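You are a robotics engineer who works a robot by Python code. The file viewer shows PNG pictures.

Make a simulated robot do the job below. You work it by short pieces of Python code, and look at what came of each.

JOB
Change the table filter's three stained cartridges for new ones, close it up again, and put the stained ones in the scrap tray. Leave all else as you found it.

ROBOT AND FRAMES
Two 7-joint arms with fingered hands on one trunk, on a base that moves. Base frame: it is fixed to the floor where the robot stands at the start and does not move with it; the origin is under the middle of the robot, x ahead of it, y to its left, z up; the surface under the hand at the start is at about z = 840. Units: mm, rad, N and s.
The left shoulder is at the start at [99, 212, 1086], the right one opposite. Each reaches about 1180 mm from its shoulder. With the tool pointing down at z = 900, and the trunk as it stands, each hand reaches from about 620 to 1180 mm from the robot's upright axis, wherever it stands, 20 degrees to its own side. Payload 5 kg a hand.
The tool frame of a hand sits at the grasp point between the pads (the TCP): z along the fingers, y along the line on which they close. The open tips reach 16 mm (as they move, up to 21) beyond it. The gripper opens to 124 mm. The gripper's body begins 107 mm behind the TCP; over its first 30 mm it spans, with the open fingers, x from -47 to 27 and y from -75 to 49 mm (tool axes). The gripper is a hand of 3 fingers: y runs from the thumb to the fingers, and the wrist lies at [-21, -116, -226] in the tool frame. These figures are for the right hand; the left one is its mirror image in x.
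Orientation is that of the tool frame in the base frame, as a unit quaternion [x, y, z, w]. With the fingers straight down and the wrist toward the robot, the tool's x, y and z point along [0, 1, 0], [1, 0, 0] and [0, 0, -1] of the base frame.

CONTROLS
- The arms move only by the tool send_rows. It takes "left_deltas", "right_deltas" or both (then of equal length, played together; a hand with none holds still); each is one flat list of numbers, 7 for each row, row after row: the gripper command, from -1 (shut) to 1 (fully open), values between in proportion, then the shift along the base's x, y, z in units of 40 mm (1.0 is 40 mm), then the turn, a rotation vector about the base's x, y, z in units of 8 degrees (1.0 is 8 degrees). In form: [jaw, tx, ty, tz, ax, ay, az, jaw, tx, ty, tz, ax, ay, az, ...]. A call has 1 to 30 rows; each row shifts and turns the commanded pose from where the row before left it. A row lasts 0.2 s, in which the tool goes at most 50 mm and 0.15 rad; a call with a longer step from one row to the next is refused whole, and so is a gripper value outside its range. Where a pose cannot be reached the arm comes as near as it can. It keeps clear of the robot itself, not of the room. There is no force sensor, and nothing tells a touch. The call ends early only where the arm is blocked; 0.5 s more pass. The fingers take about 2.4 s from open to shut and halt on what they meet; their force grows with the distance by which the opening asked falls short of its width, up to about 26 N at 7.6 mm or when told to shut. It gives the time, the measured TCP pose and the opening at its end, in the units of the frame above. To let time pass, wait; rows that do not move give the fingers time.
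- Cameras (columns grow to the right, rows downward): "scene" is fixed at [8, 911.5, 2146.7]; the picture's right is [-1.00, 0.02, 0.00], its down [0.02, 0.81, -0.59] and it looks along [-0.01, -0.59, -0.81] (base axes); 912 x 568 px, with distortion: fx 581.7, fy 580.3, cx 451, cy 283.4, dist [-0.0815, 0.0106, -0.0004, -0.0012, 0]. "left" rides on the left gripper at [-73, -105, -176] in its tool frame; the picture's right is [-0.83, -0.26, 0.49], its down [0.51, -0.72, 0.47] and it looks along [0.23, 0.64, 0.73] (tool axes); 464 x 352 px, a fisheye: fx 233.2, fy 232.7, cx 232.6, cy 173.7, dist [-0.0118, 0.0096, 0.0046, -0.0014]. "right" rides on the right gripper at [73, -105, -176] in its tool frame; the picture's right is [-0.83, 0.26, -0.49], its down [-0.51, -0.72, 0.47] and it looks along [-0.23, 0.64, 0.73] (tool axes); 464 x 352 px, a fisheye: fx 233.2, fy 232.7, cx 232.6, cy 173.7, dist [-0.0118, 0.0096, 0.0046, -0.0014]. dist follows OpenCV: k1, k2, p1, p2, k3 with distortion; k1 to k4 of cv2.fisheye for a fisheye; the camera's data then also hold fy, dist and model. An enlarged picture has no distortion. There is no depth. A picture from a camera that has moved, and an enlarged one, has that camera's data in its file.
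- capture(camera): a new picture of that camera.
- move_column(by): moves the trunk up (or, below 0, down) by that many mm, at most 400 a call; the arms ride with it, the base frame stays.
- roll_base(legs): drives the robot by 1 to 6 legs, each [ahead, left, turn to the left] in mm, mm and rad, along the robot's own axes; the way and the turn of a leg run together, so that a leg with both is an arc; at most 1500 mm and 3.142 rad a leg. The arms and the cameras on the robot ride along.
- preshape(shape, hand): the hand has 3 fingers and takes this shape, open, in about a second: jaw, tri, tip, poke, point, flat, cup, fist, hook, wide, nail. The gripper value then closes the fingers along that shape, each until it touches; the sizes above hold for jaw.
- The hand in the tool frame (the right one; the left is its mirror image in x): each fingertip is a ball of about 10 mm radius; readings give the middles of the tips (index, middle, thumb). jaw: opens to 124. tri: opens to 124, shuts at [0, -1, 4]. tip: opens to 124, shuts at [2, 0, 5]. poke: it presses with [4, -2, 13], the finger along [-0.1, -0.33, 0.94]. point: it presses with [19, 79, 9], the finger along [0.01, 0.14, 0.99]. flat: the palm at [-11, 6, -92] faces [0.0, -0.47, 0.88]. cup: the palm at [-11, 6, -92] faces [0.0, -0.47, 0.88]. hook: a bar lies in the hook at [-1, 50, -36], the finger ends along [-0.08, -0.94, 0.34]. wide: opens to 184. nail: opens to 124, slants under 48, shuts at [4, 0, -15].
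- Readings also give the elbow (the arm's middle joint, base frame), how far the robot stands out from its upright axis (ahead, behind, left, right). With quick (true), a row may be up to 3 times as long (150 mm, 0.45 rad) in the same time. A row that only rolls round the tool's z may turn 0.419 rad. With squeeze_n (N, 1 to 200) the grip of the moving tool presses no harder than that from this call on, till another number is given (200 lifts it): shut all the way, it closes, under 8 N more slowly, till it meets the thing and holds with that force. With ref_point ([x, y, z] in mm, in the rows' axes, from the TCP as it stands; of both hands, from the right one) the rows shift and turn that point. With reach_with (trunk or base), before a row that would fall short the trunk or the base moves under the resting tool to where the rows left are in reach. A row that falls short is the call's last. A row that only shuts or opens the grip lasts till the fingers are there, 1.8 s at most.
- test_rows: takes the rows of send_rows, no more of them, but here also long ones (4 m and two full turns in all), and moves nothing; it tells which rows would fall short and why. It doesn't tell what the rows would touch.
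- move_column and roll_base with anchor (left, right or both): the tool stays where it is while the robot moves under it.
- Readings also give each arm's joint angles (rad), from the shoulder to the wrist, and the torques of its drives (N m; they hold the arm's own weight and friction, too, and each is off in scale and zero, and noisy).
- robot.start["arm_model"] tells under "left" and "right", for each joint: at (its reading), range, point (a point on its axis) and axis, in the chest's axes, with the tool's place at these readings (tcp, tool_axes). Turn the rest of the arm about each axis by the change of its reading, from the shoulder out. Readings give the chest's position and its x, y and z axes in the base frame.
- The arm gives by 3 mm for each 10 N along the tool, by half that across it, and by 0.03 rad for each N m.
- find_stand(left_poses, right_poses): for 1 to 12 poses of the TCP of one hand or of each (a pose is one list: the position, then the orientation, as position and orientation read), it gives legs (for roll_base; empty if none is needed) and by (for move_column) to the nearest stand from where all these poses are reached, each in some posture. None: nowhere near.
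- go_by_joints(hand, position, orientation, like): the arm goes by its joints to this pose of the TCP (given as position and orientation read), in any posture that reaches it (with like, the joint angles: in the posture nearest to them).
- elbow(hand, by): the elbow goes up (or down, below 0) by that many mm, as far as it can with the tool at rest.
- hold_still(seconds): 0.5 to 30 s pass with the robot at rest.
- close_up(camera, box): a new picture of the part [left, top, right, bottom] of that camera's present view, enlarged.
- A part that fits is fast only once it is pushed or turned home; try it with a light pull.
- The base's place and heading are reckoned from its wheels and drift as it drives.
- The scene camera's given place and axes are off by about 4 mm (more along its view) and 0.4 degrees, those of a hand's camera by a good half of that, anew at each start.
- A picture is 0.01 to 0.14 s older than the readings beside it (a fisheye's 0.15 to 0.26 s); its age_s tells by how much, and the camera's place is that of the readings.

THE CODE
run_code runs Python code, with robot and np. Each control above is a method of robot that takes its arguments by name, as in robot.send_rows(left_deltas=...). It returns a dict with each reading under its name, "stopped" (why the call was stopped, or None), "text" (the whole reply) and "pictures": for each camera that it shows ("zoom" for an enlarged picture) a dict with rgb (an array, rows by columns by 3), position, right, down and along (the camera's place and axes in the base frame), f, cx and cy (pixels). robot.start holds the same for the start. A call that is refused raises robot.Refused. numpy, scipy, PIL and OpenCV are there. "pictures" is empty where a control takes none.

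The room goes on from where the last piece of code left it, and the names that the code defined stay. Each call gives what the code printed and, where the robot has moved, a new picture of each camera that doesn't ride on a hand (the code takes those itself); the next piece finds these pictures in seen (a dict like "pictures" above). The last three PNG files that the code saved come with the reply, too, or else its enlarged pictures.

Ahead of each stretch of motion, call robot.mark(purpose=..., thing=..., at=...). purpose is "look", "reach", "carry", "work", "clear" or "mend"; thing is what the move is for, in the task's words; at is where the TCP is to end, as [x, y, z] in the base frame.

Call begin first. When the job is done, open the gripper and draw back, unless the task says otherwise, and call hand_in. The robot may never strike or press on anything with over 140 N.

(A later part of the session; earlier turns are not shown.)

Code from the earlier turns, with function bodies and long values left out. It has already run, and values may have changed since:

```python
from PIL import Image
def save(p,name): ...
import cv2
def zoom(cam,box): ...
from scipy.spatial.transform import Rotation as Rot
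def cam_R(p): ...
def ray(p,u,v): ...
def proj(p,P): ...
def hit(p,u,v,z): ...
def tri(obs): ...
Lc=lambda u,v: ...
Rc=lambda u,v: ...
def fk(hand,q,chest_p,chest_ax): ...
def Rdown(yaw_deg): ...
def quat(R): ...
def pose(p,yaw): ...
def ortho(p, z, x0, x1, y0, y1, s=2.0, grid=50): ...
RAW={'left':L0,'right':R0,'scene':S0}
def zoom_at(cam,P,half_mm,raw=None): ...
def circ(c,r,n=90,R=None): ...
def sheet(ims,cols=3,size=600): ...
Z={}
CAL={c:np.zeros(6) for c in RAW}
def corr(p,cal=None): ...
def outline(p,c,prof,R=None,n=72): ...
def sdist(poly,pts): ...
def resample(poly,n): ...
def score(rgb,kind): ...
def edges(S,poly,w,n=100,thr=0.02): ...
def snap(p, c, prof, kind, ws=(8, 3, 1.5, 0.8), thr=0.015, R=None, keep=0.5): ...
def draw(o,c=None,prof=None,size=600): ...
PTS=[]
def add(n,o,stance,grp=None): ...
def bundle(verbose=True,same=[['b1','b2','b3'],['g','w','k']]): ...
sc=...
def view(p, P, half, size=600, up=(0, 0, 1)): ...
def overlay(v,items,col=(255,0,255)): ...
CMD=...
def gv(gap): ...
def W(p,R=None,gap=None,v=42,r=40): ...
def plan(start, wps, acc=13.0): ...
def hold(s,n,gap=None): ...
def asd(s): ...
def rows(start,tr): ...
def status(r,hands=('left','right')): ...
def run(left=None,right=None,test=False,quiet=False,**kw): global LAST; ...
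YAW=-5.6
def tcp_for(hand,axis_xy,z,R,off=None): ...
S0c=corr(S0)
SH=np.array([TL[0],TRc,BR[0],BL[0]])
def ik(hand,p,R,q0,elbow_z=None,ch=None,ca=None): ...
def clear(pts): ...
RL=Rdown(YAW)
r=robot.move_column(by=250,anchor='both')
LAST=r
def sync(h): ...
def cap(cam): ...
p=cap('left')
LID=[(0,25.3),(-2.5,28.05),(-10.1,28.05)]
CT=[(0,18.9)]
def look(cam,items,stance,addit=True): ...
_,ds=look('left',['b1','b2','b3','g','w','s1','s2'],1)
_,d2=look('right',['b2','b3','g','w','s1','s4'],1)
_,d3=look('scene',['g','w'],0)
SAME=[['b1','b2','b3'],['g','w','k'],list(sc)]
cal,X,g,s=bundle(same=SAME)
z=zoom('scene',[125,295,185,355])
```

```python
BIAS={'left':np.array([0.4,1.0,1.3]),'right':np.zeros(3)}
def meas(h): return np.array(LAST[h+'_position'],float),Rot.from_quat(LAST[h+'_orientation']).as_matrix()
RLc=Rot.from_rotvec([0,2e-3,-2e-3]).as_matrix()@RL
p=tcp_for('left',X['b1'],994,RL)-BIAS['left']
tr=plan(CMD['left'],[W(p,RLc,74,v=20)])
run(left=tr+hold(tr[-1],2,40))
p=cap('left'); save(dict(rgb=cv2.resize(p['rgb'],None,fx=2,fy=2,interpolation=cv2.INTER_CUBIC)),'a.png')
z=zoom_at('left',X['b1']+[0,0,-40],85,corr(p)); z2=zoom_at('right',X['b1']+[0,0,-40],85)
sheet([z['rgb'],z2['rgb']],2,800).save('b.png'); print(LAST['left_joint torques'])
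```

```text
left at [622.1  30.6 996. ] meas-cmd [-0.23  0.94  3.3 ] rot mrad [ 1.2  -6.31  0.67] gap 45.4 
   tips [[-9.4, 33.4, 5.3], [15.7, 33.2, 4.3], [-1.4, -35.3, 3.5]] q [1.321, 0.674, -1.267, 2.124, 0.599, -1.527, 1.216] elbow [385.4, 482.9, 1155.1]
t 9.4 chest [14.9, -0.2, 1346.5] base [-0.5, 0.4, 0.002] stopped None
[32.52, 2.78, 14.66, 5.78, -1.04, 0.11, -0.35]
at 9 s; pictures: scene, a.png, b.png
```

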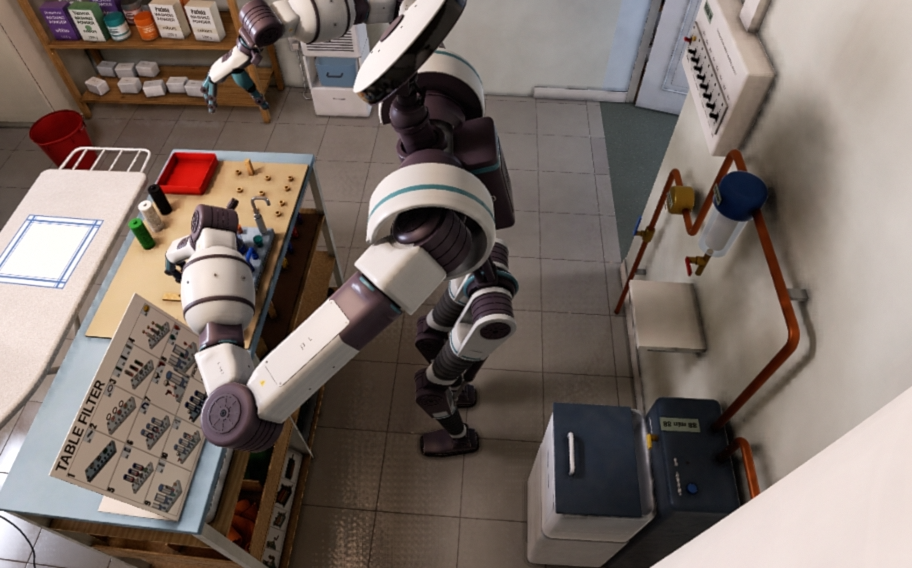

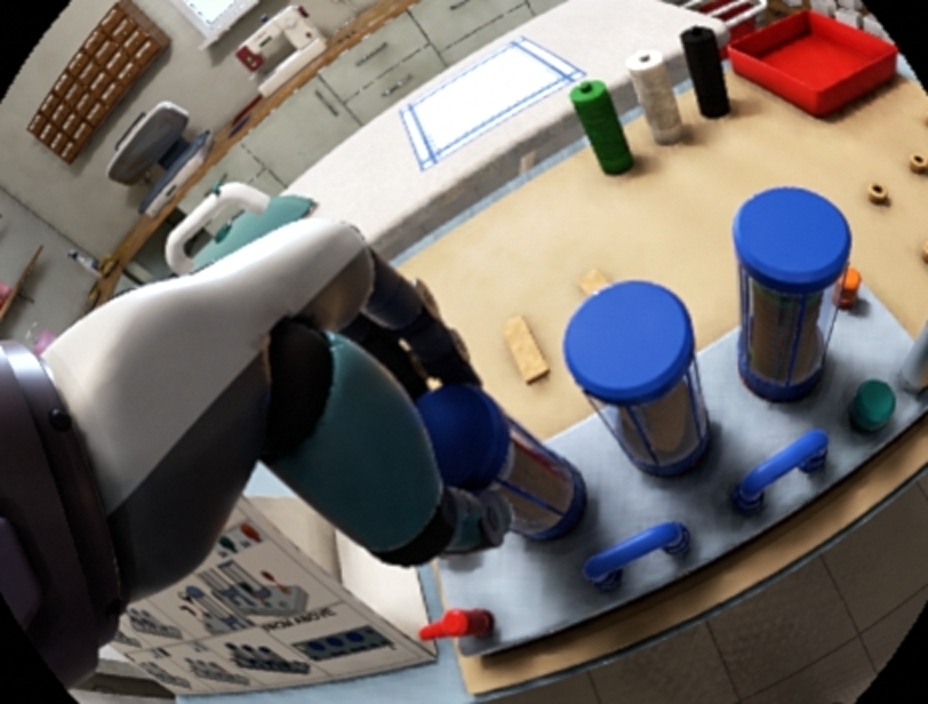

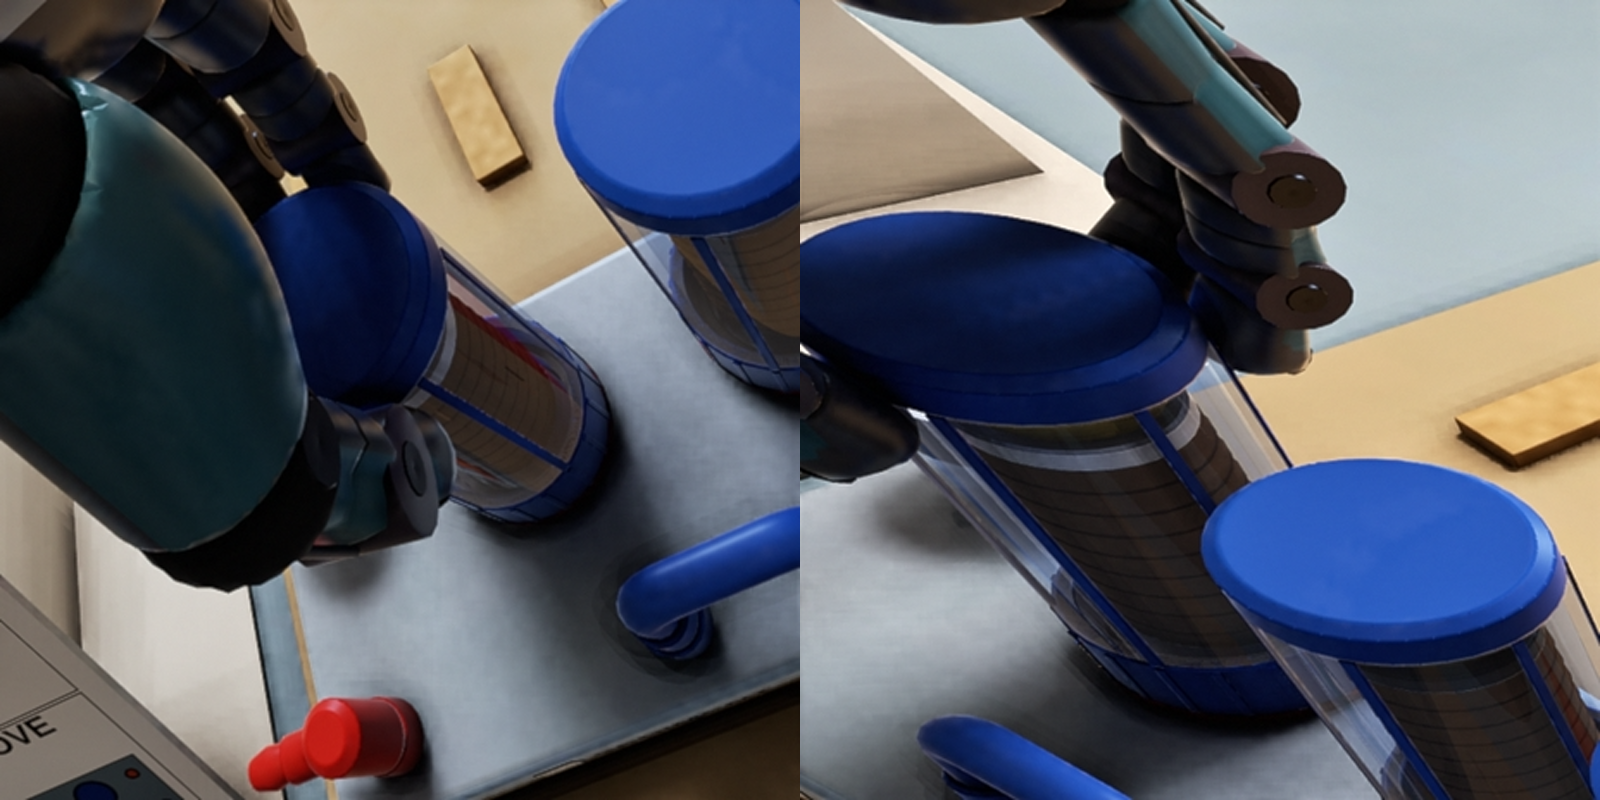

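```python
GR={}  # remembered grasps
GR['bowl1']=dict(cmd=asd(tr[-1]),meas=meas('left'))
def lidpose(cam,n,c0,R=None):
    z=zoom_at(cam,c0,42,corr(RAW[cam])); return snap(z,c0,LID,'blue',ws=(4,2,1,0.7),R=R)
robot.mark(purpose='work',thing='sediment bowl',at=[622,30,1008])
p0=CMD['left']['p'].copy()
run(left=plan(CMD['left'],[W(p0+[0,0,13],v=3)]))
print(LAST['left_joint torques'])
cap('left'); cap('right')
_,ds=look('right',['b2','b3'],2,False)
z=zoom_at('left',X['b1']+[0,0,-70],75,corr(RAW['left'])); z2=zoom_at('right',X['b1']+[0,0,-40],85)
sheet([z['rgb'],z2['rgb']],2,800).save('b.png')
```

```text
left at [ 624.    29.2 1004.2] meas-cmd [ 1.67 -0.46 -1.5 ] rot mrad [ 1.2  -6.31  0.67] gap 44.2 
   tips [[-8.5, 32.2, 4.5], [16.1, 32.3, 5.7], [-0.5, -36.4, 3.9]] q [1.328, 0.67, -1.257, 2.131, 0.609, -1.541, 1.215] elbow [389.7, 481.3, 1158.1]
t 10.9 chest [17.7, -0.5, 1346.8] base [-0.5, 0.4, 0.002] stopped None
[42.47, 1.65, 22.58, 8.52, -3.08, 1.16, 0.03]
b2 right lateral [-0.07 -0.97 -0.79] range 1.0 96 0.14
b3 right lateral [-0.14 -0.93 -0.54] range 2.4 93 0.11
at 11 s; pictures: scene, b.png
```

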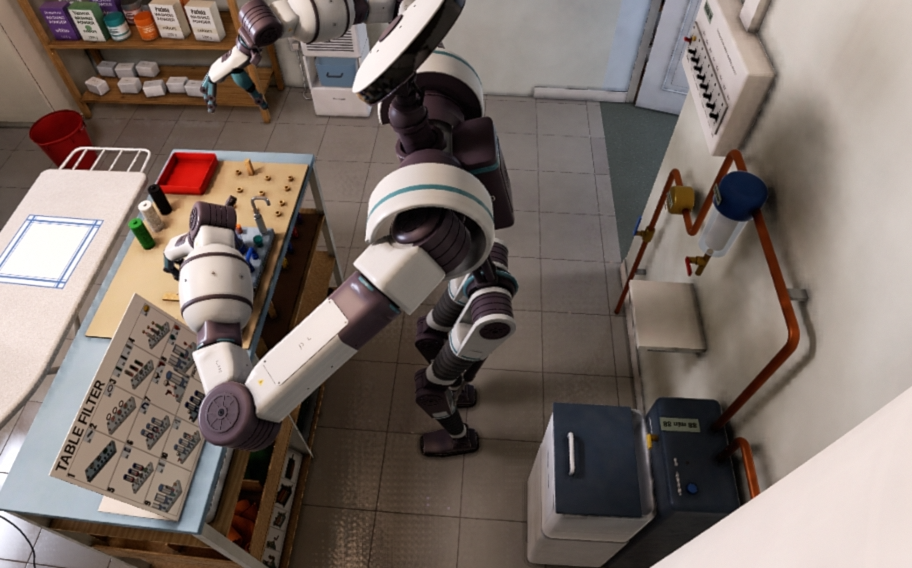

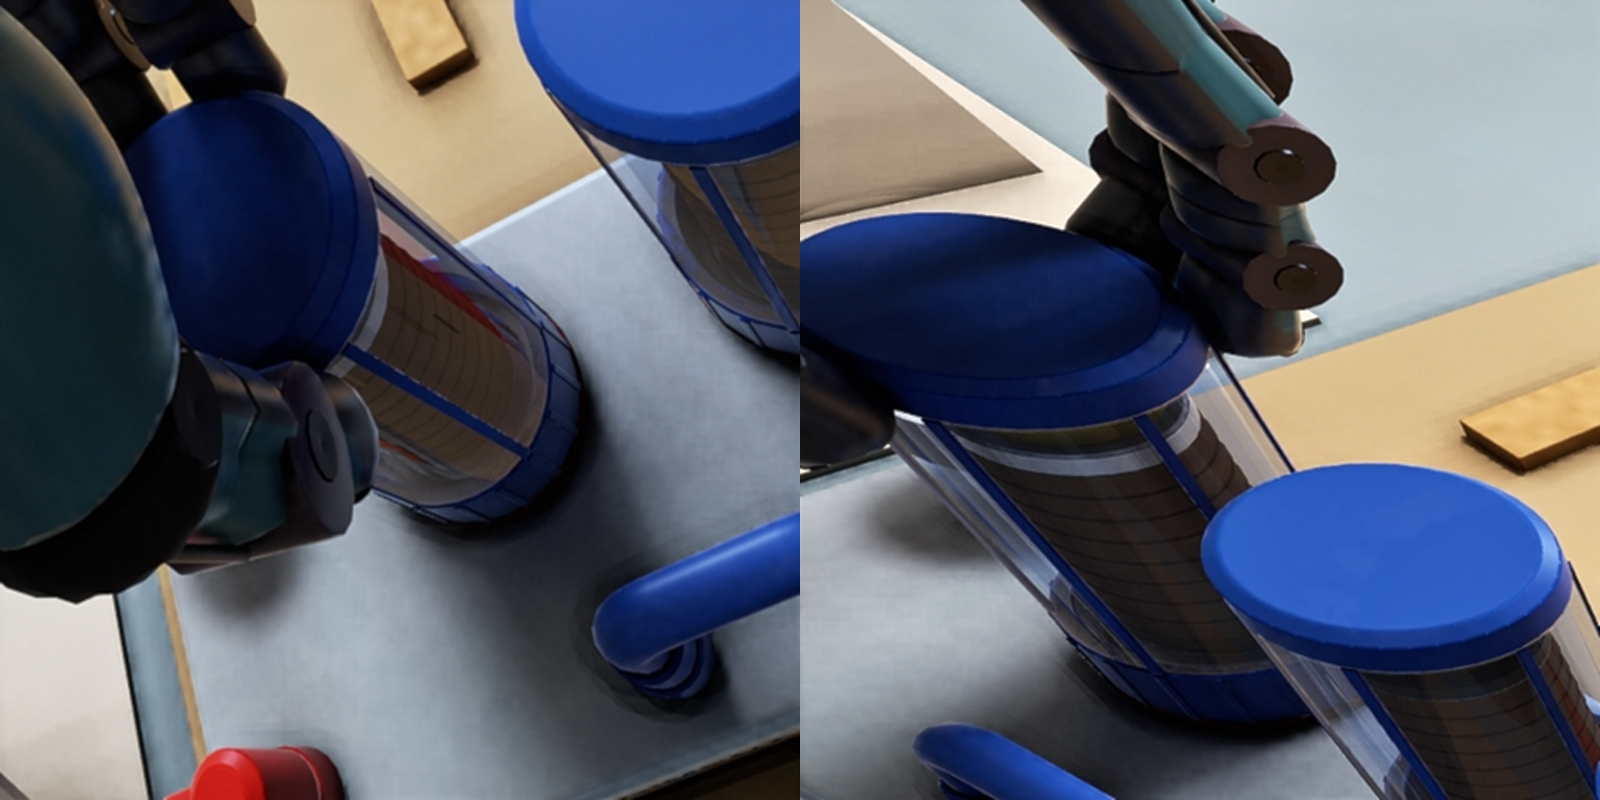

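```python
robot.mark(purpose='mend',thing='sediment bowl',at=[622,30,992])
p=p0+[0.4,0,-3]
tr=hold(CMD['left'],1,54); tr+=plan(asd(tr[-1]),[W(p,v=10)]); tr+=hold(tr[-1],1,0)
run(left=tr); print(LAST['left_joint torques'])
GR['bowl1']=dict(cmd=asd(tr[-1]),meas=meas('left'))
robot.mark(purpose='work',thing='sediment bowl',at=[622,30,1005])
run(left=plan(CMD['left'],[W(p+[0,0,15],v=4)])); print(LAST['left_joint torques'])
cap('left'); cap('right')
_,ds=look('right',['b2','b3'],2,False)
z=zoom_at('left',X['b1']+[0,0,-70],75,corr(RAW['left'])); z2=zoom_at('right',X['b1']+[0,0,-40],85)
sheet([z['rgb'],z2['rgb']],2,800).save('b.png')
```

```text
left at [623.2  31.2 992. ] meas-cmd [0.47 1.54 2.3 ] rot mrad [ 1.2  -6.31  0.67] gap 46.3 
   tips [[-8.5, 32.2, 4.5], [14.7, 32.8, 5.3], [-0.2, -34.2, 3.4]] q [1.311, 0.67, -1.264, 2.121, 0.592, -1.527, 1.213] elbow [381.8, 484.6, 1154.0]
t 14.0 chest [15.8, -0.6, 1345.7] base [-0.5, 0.4, 0.002] stopped None
[33.29, 2.7, 15.02, 4.95, -1.65, 0.29, -0.17]
left at [623.9  28.9 999.8] meas-cmd [ 1.17 -0.76 -4.9 ] rot mrad [ 2.68 -4.97 -2.16] gap 42.7 
   tips [[-11.0, 31.9, 4.7], [14.7, 32.8, 5.3], [-1.5, -35.4, 4.0]] q [1.328, 0.672, -1.265, 2.128, 0.606, -1.534, 1.216] elbow [386.7, 483.6, 1158.3]
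t 15.4 chest [16.7, -0.5, 1346.4] base [-0.5, 0.4, 0.002] stopped None
[46.12, 3.92, 24.78, 9.22, -3.7, 1.02, -0.1]
b2 right lateral [ 0.17 -0.86 -0.6 ] range -2.5 95 0.16
b3 right lateral [-0.27 -1.35 -0.82] range -0.3 92 0.1
at 15 s; pictures: scene, b.png
```

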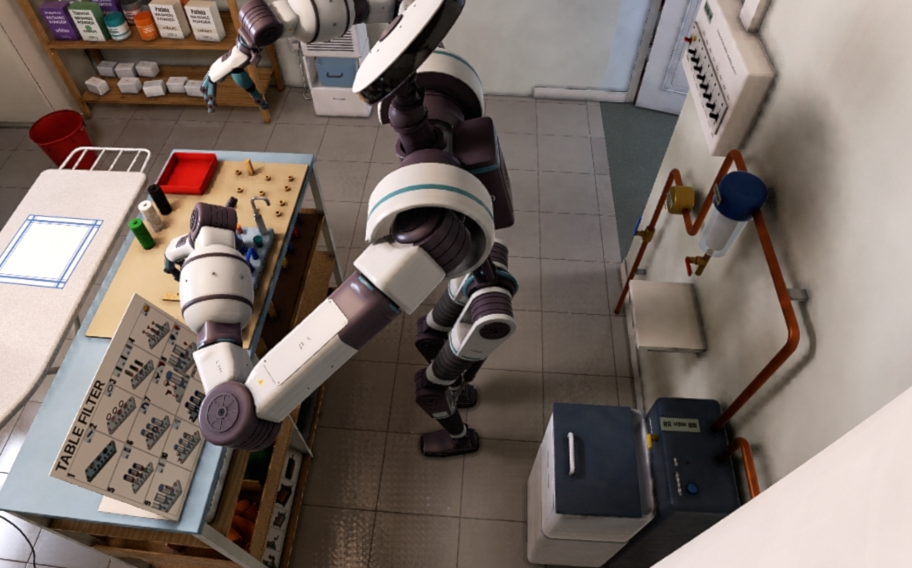

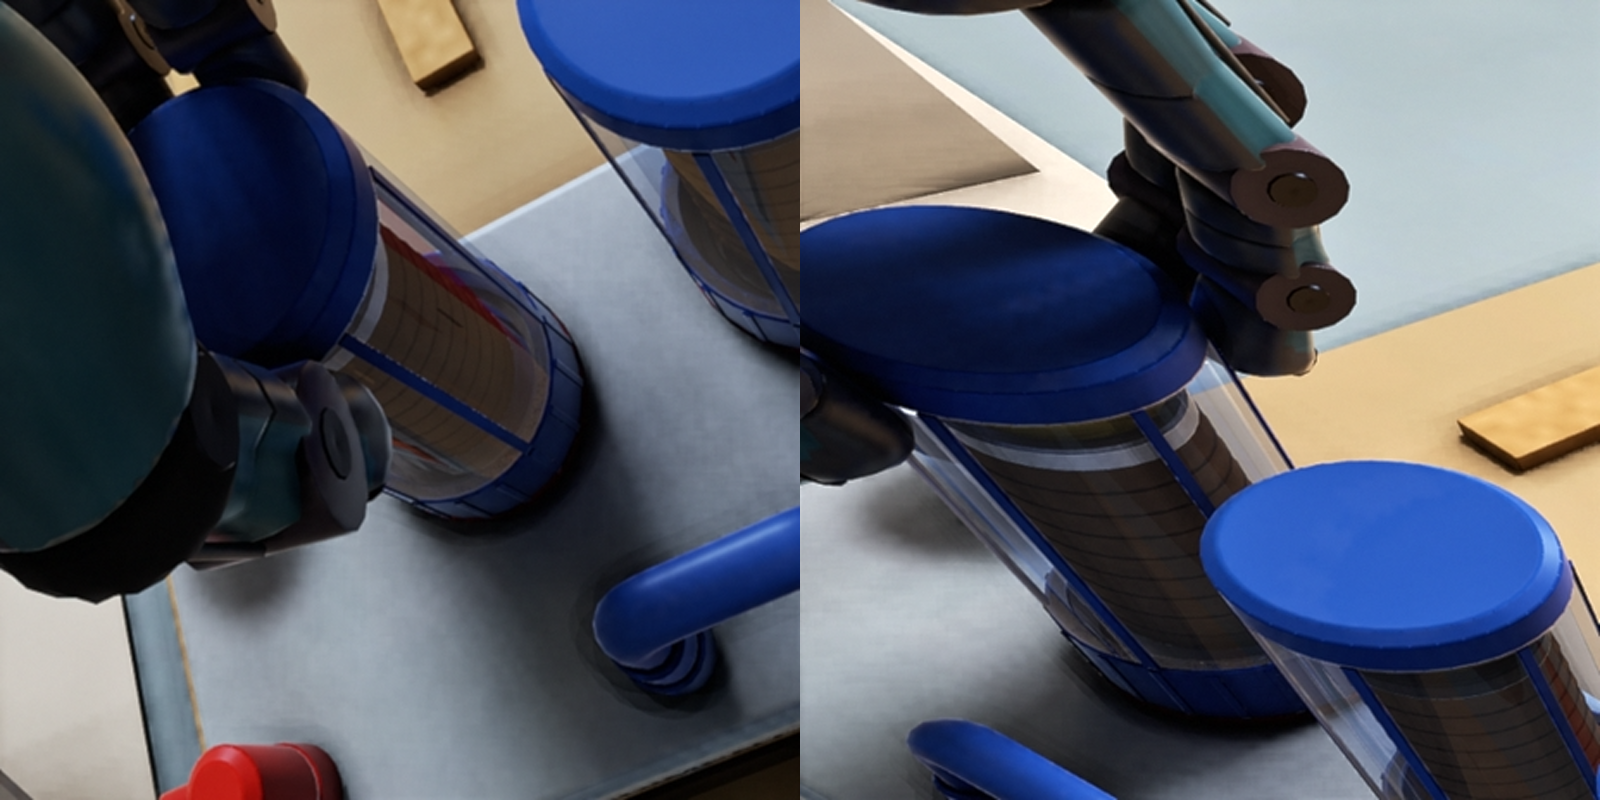

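```python
o,ds=look('right',['b1','b2','b3','g','s1'],2,False)
o2,ds2=look('left',['b1','b2','b3','g','s1'],2,False)
cap('scene')
a=zoom_at('scene',[560,60,870],70,corr(RAW['scene'])); b=zoom_at('left',[590,60,880],70,corr(RAW['left']))
sheet(ds+ds2,5,380).save('a.png'); sheet([a['rgb'],b['rgb']],2,900).save('b.png')
```

```text
b1 right lateral [ 0.34 -0.23 -0.08] range -9.1 72 0.19
b2 right lateral [ 0.2  -0.88 -0.6 ] range -2.3 95 0.16
b3 right lateral [-0.27 -1.35 -0.82] range -0.3 92 0.1
g right lateral [-0.74 -0.08 -0.8 ] range 2.0 93 0.16
s1 right lateral [-0.47 -0.07 -0.19] range -64.5 96 0.1
b1 left lateral [ 2.68 -0.59  1.54] range -5.7 44 0.16
b2 left lateral [ 2.07 -2.93  1.65] range -3.5 96 0.13
b3 left lateral [ 0.88 -3.4   2.77] range -1.1 96 0.13
g left lateral [-0.74 -0.68 -0.74] range -3.6 61 0.18
s1 left lateral [-0.07  0.86 -0.89] range -0.1 18 0.17
at 15 s; pictures: a.png, b.png
```

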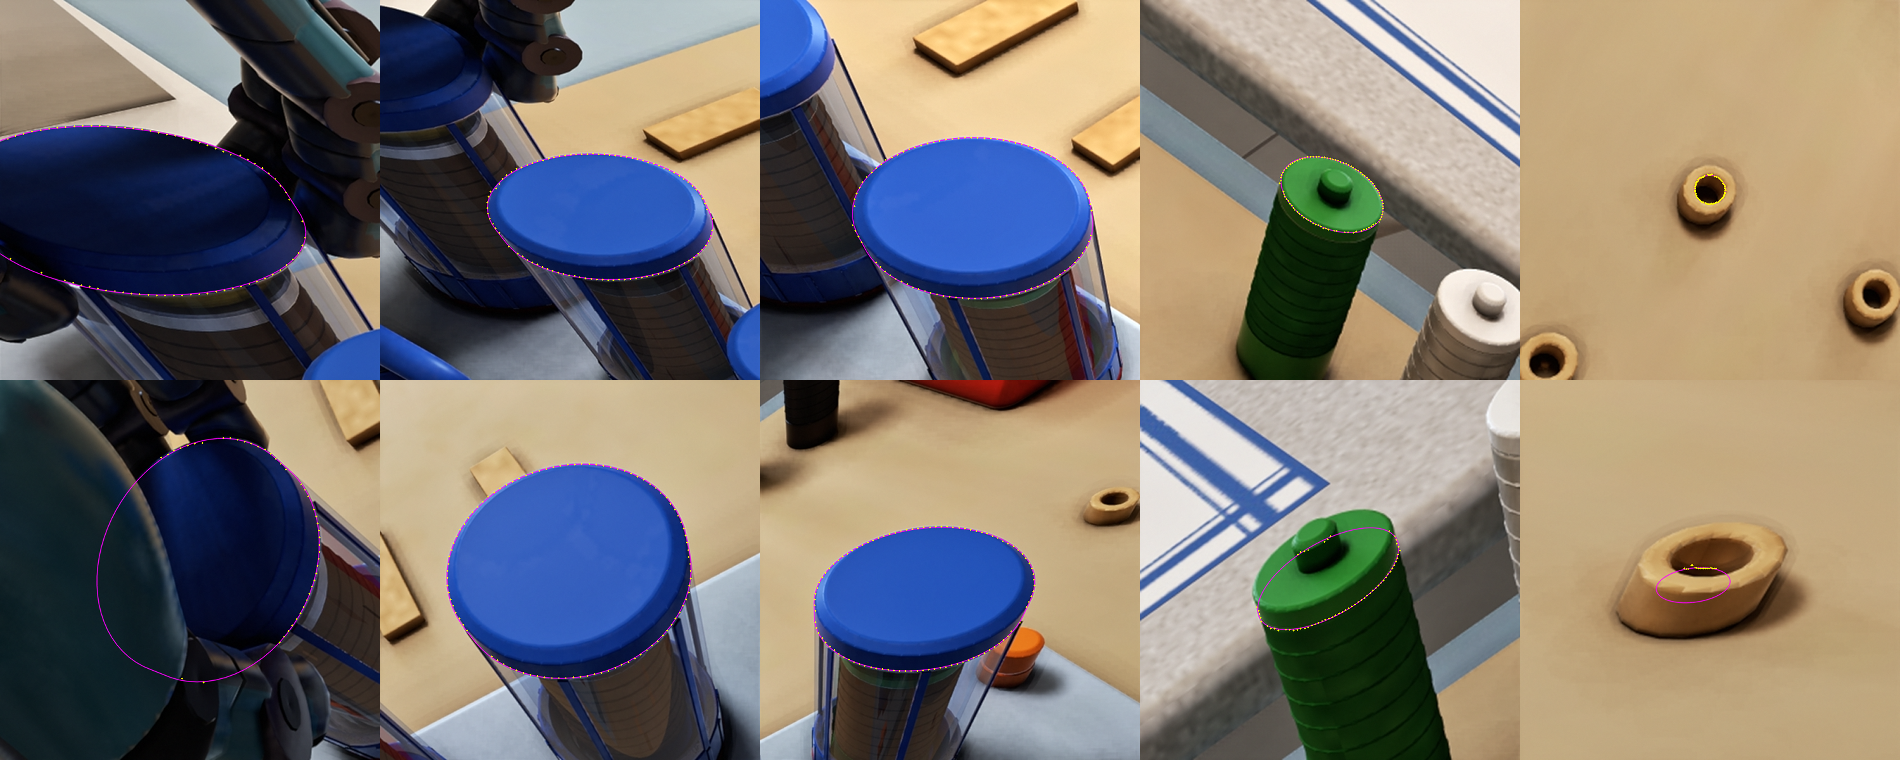

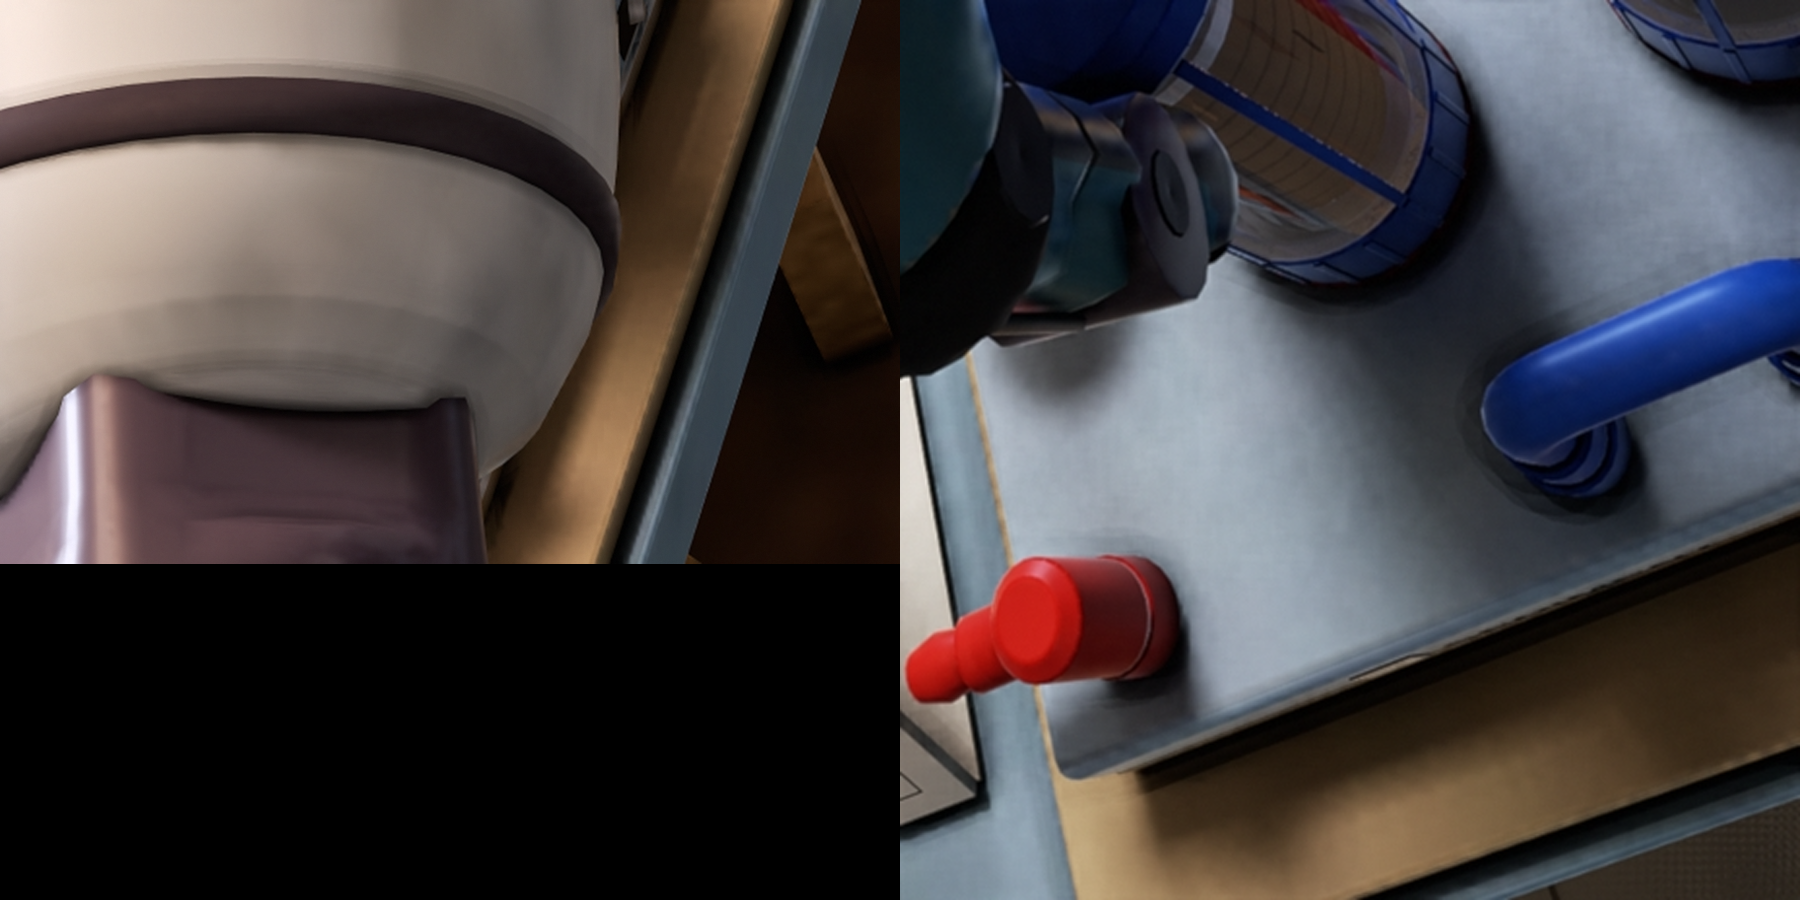

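```python
def tapshift():
    a=Z['tap_s']; b=zoom_at('scene',[520,-215,970],75,S0c)
    A=cv2.cvtColor(a['rgb'],cv2.COLOR_RGB2GRAY).astype(np.float32); B=cv2.cvtColor(b['rgb'],cv2.COLOR_RGB2GRAY).astype(np.float32)
    out={}
    for nm,(x0,y0,x1,y1) in dict(tap=(420,130,570,245),corner=(520,465,630,550),sock=(690,0,790,85),sock2=(595,275,700,370)).items():
        m=30; X0,Y0=max(0,x0-m),max(0,y0-m)
        r=cv2.matchTemplate(B[Y0:y1+m,X0:x1+m],A[y0:y1,x0:x1],cv2.TM_CCOEFF_NORMED); _,mx,_,(u,v)=cv2.minMaxLoc(r)
        out[nm]=(round((u+X0-x0)*1500/a['f'],2),round((v+Y0-y0)*1500/a['f'],2),round(mx,2))
    print(out); return b
b=tapshift(); sheet([Z['tap_s']['rgb'],b['rgb']],2,900).save('a.png')
```

```text
{'tap': (-0.23, 0.47, 0.99), 'corner': (-0.23, 0.23, 1.0), 'sock': (0.0, 0.0, 1.0), 'sock2': (0.0, 0.0, 1.0)}
at 15 s; pictures: a.png
```

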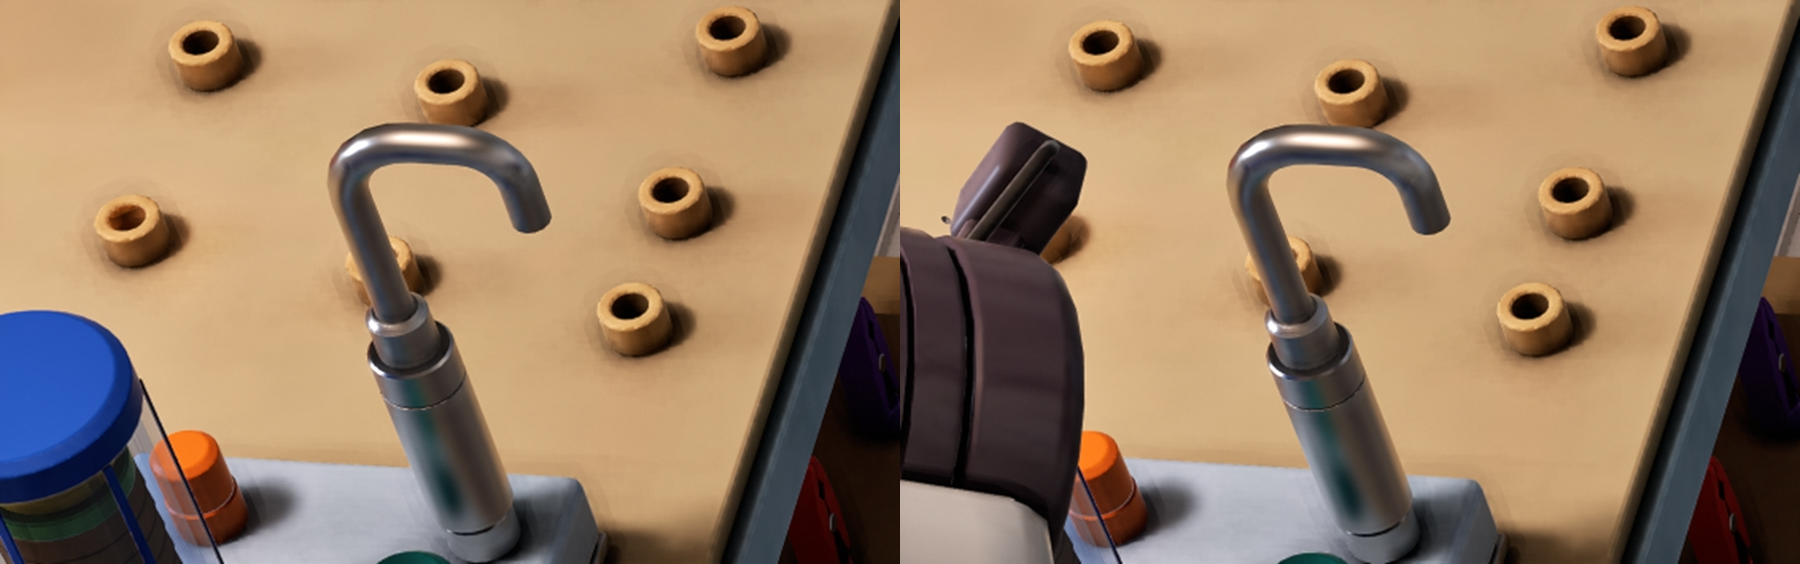

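```python
robot.mark(purpose='work',thing='sediment bowl',at=[622,30,1012])
run(left=plan(CMD['left'],[W(CMD['left']['p']+[0,0,8],v=3)])); print(LAST['left_joint torques'])
tapshift(); cap('left'); cap('right')
_,ds=look('right',['b1','b2','b3'],2,False)
z=zoom_at('left',X['b1']+[0,0,-70],75,corr(RAW['left'])); z2=zoom_at('right',X['b1']+[0,0,-40],85)
sheet([z['rgb'],z2['rgb']],2,800).save('b.png')
```

```text
left at [ 623.4   29.1 1005. ] meas-cmd [ 0.67 -0.56 -7.7 ] rot mrad [ 1.34 -3.48 -2.16] gap 42.0 
   tips [[-11.0, 31.9, 4.7], [14.7, 32.8, 5.3], [-2.4, -35.0, 3.4]] q [1.333, 0.67, -1.258, 2.133, 0.616, -1.545, 1.215] elbow [384.9, 481.7, 1159.5]
t 16.3 chest [16.7, -1.5, 1347.1] base [-0.5, 0.3, 0.002] stopped None
[47.86, 3.63, 27.78, 8.64, -4.52, 0.79, -0.06]
{'tap': (-0.47, -0.47, 0.99), 'corner': (-0.94, 0.94, 1.0), 'sock': (0.0, 0.0, 1.0), 'sock2': (0.0, 0.0, 1.0)}
b1 right lateral [-0.31  0.73  0.61] range -13.3 64 0.19
b2 right lateral [-0.32 -0.15 -0.26] range -2.4 94 0.19
b3 right lateral [-0.92 -0.86 -0.83] range -0.4 91 0.1
at 17 s; pictures: scene, b.png
```

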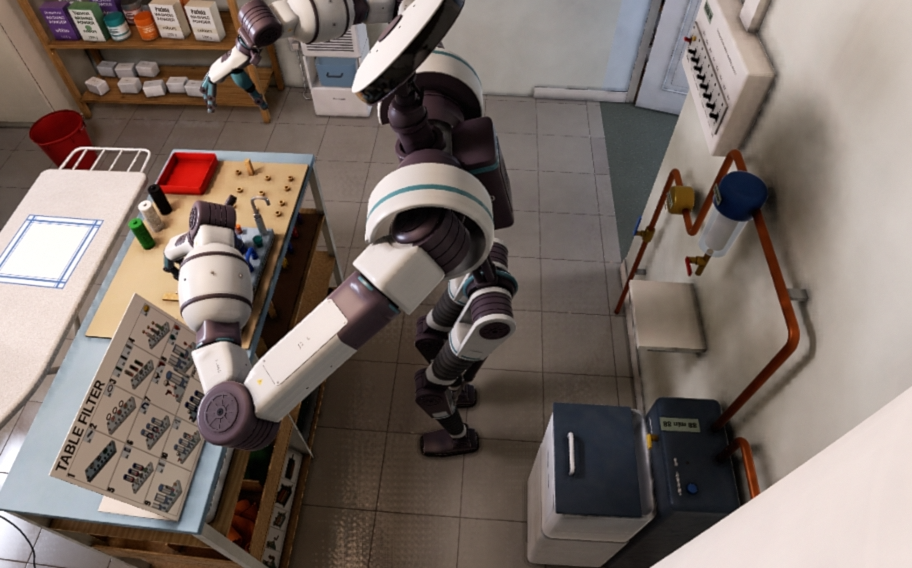

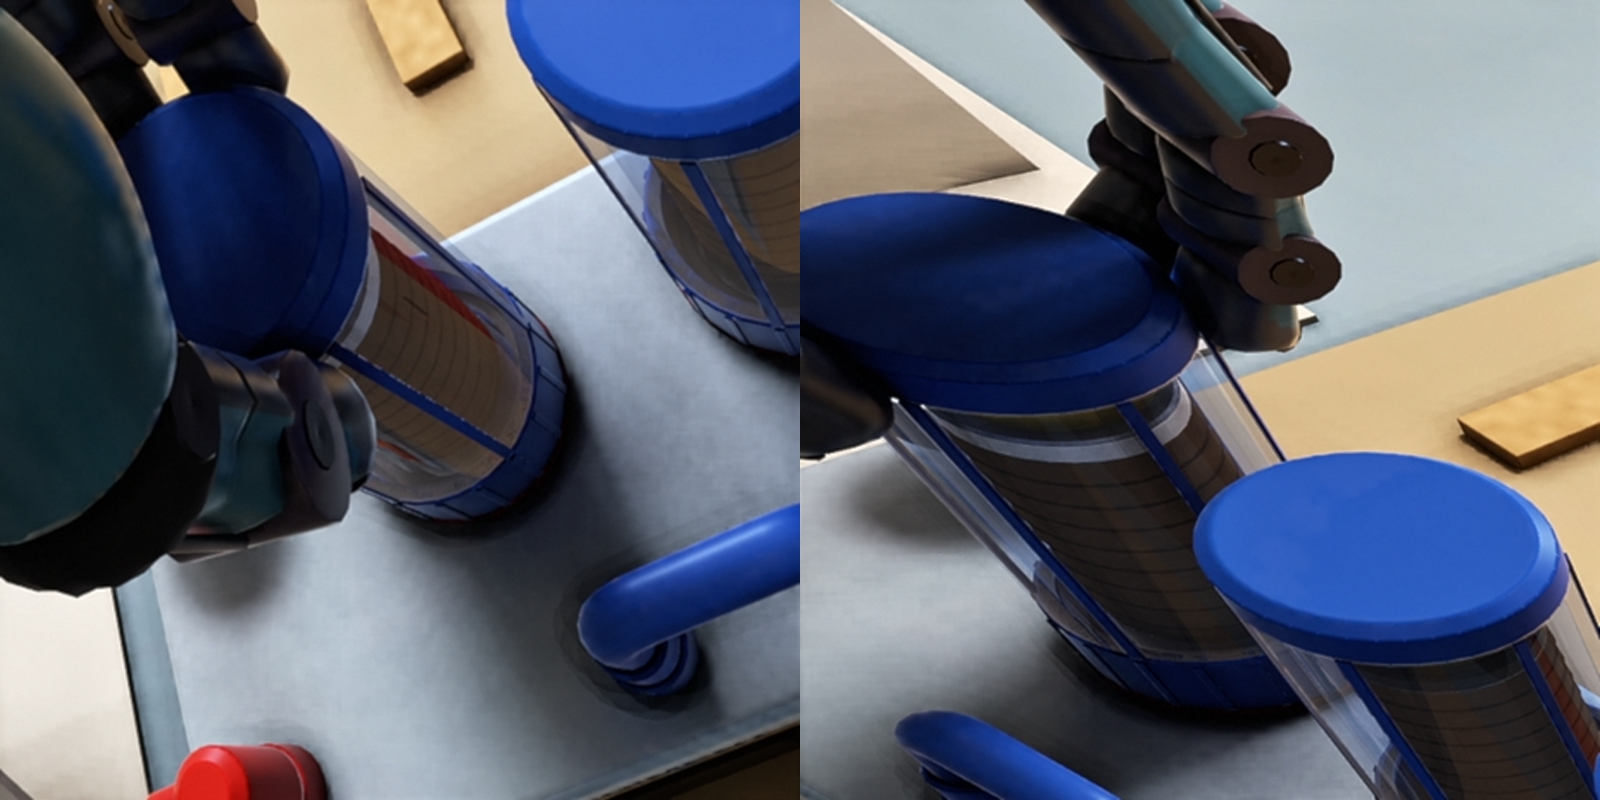

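```python
def sheetview(u0,u1,v0,v1,cam='scene',s=8):
    ex=(SH[1]-SH[0]); ey=(SH[3]-SH[0]); w=np.linalg.norm(ex); h=np.linalg.norm(ey)
    C=SH[0]+ex*(u0+u1)/2+ey*(v0+v1)/2
    z=corr(zoom_at(cam,C,0.55*max(w*(u1-u0),h*(v1-v0)),corr(RAW[cam])))
    U,V=np.meshgrid(np.arange(u0,u1,1/(w*s)),np.arange(v0,v1,1/(h*s)))
    uv=proj(z,SH[0]+U.reshape(-1,1)*ex+V.reshape(-1,1)*ey).astype(np.float32)
    im=cv2.remap(z['rgb'],uv[:,0].reshape(U.shape),uv[:,1].reshape(U.shape),cv2.INTER_CUBIC)
    return np.clip(im.astype(float)*1.4,0,255).astype(np.uint8)
sheet([sheetview(0.02,0.27,0.13,0.42),sheetview(0.26,0.51,0.13,0.42),sheetview(0.02,0.27,0.41,0.70),sheetview(0.02,0.27,0.69,0.98)],2,950).save('a.png')
Image.fromarray(sheetview(0,1,0,1,s=3.5)).save('b.png')
```

```text
at 17 s; pictures: a.png, b.png
```

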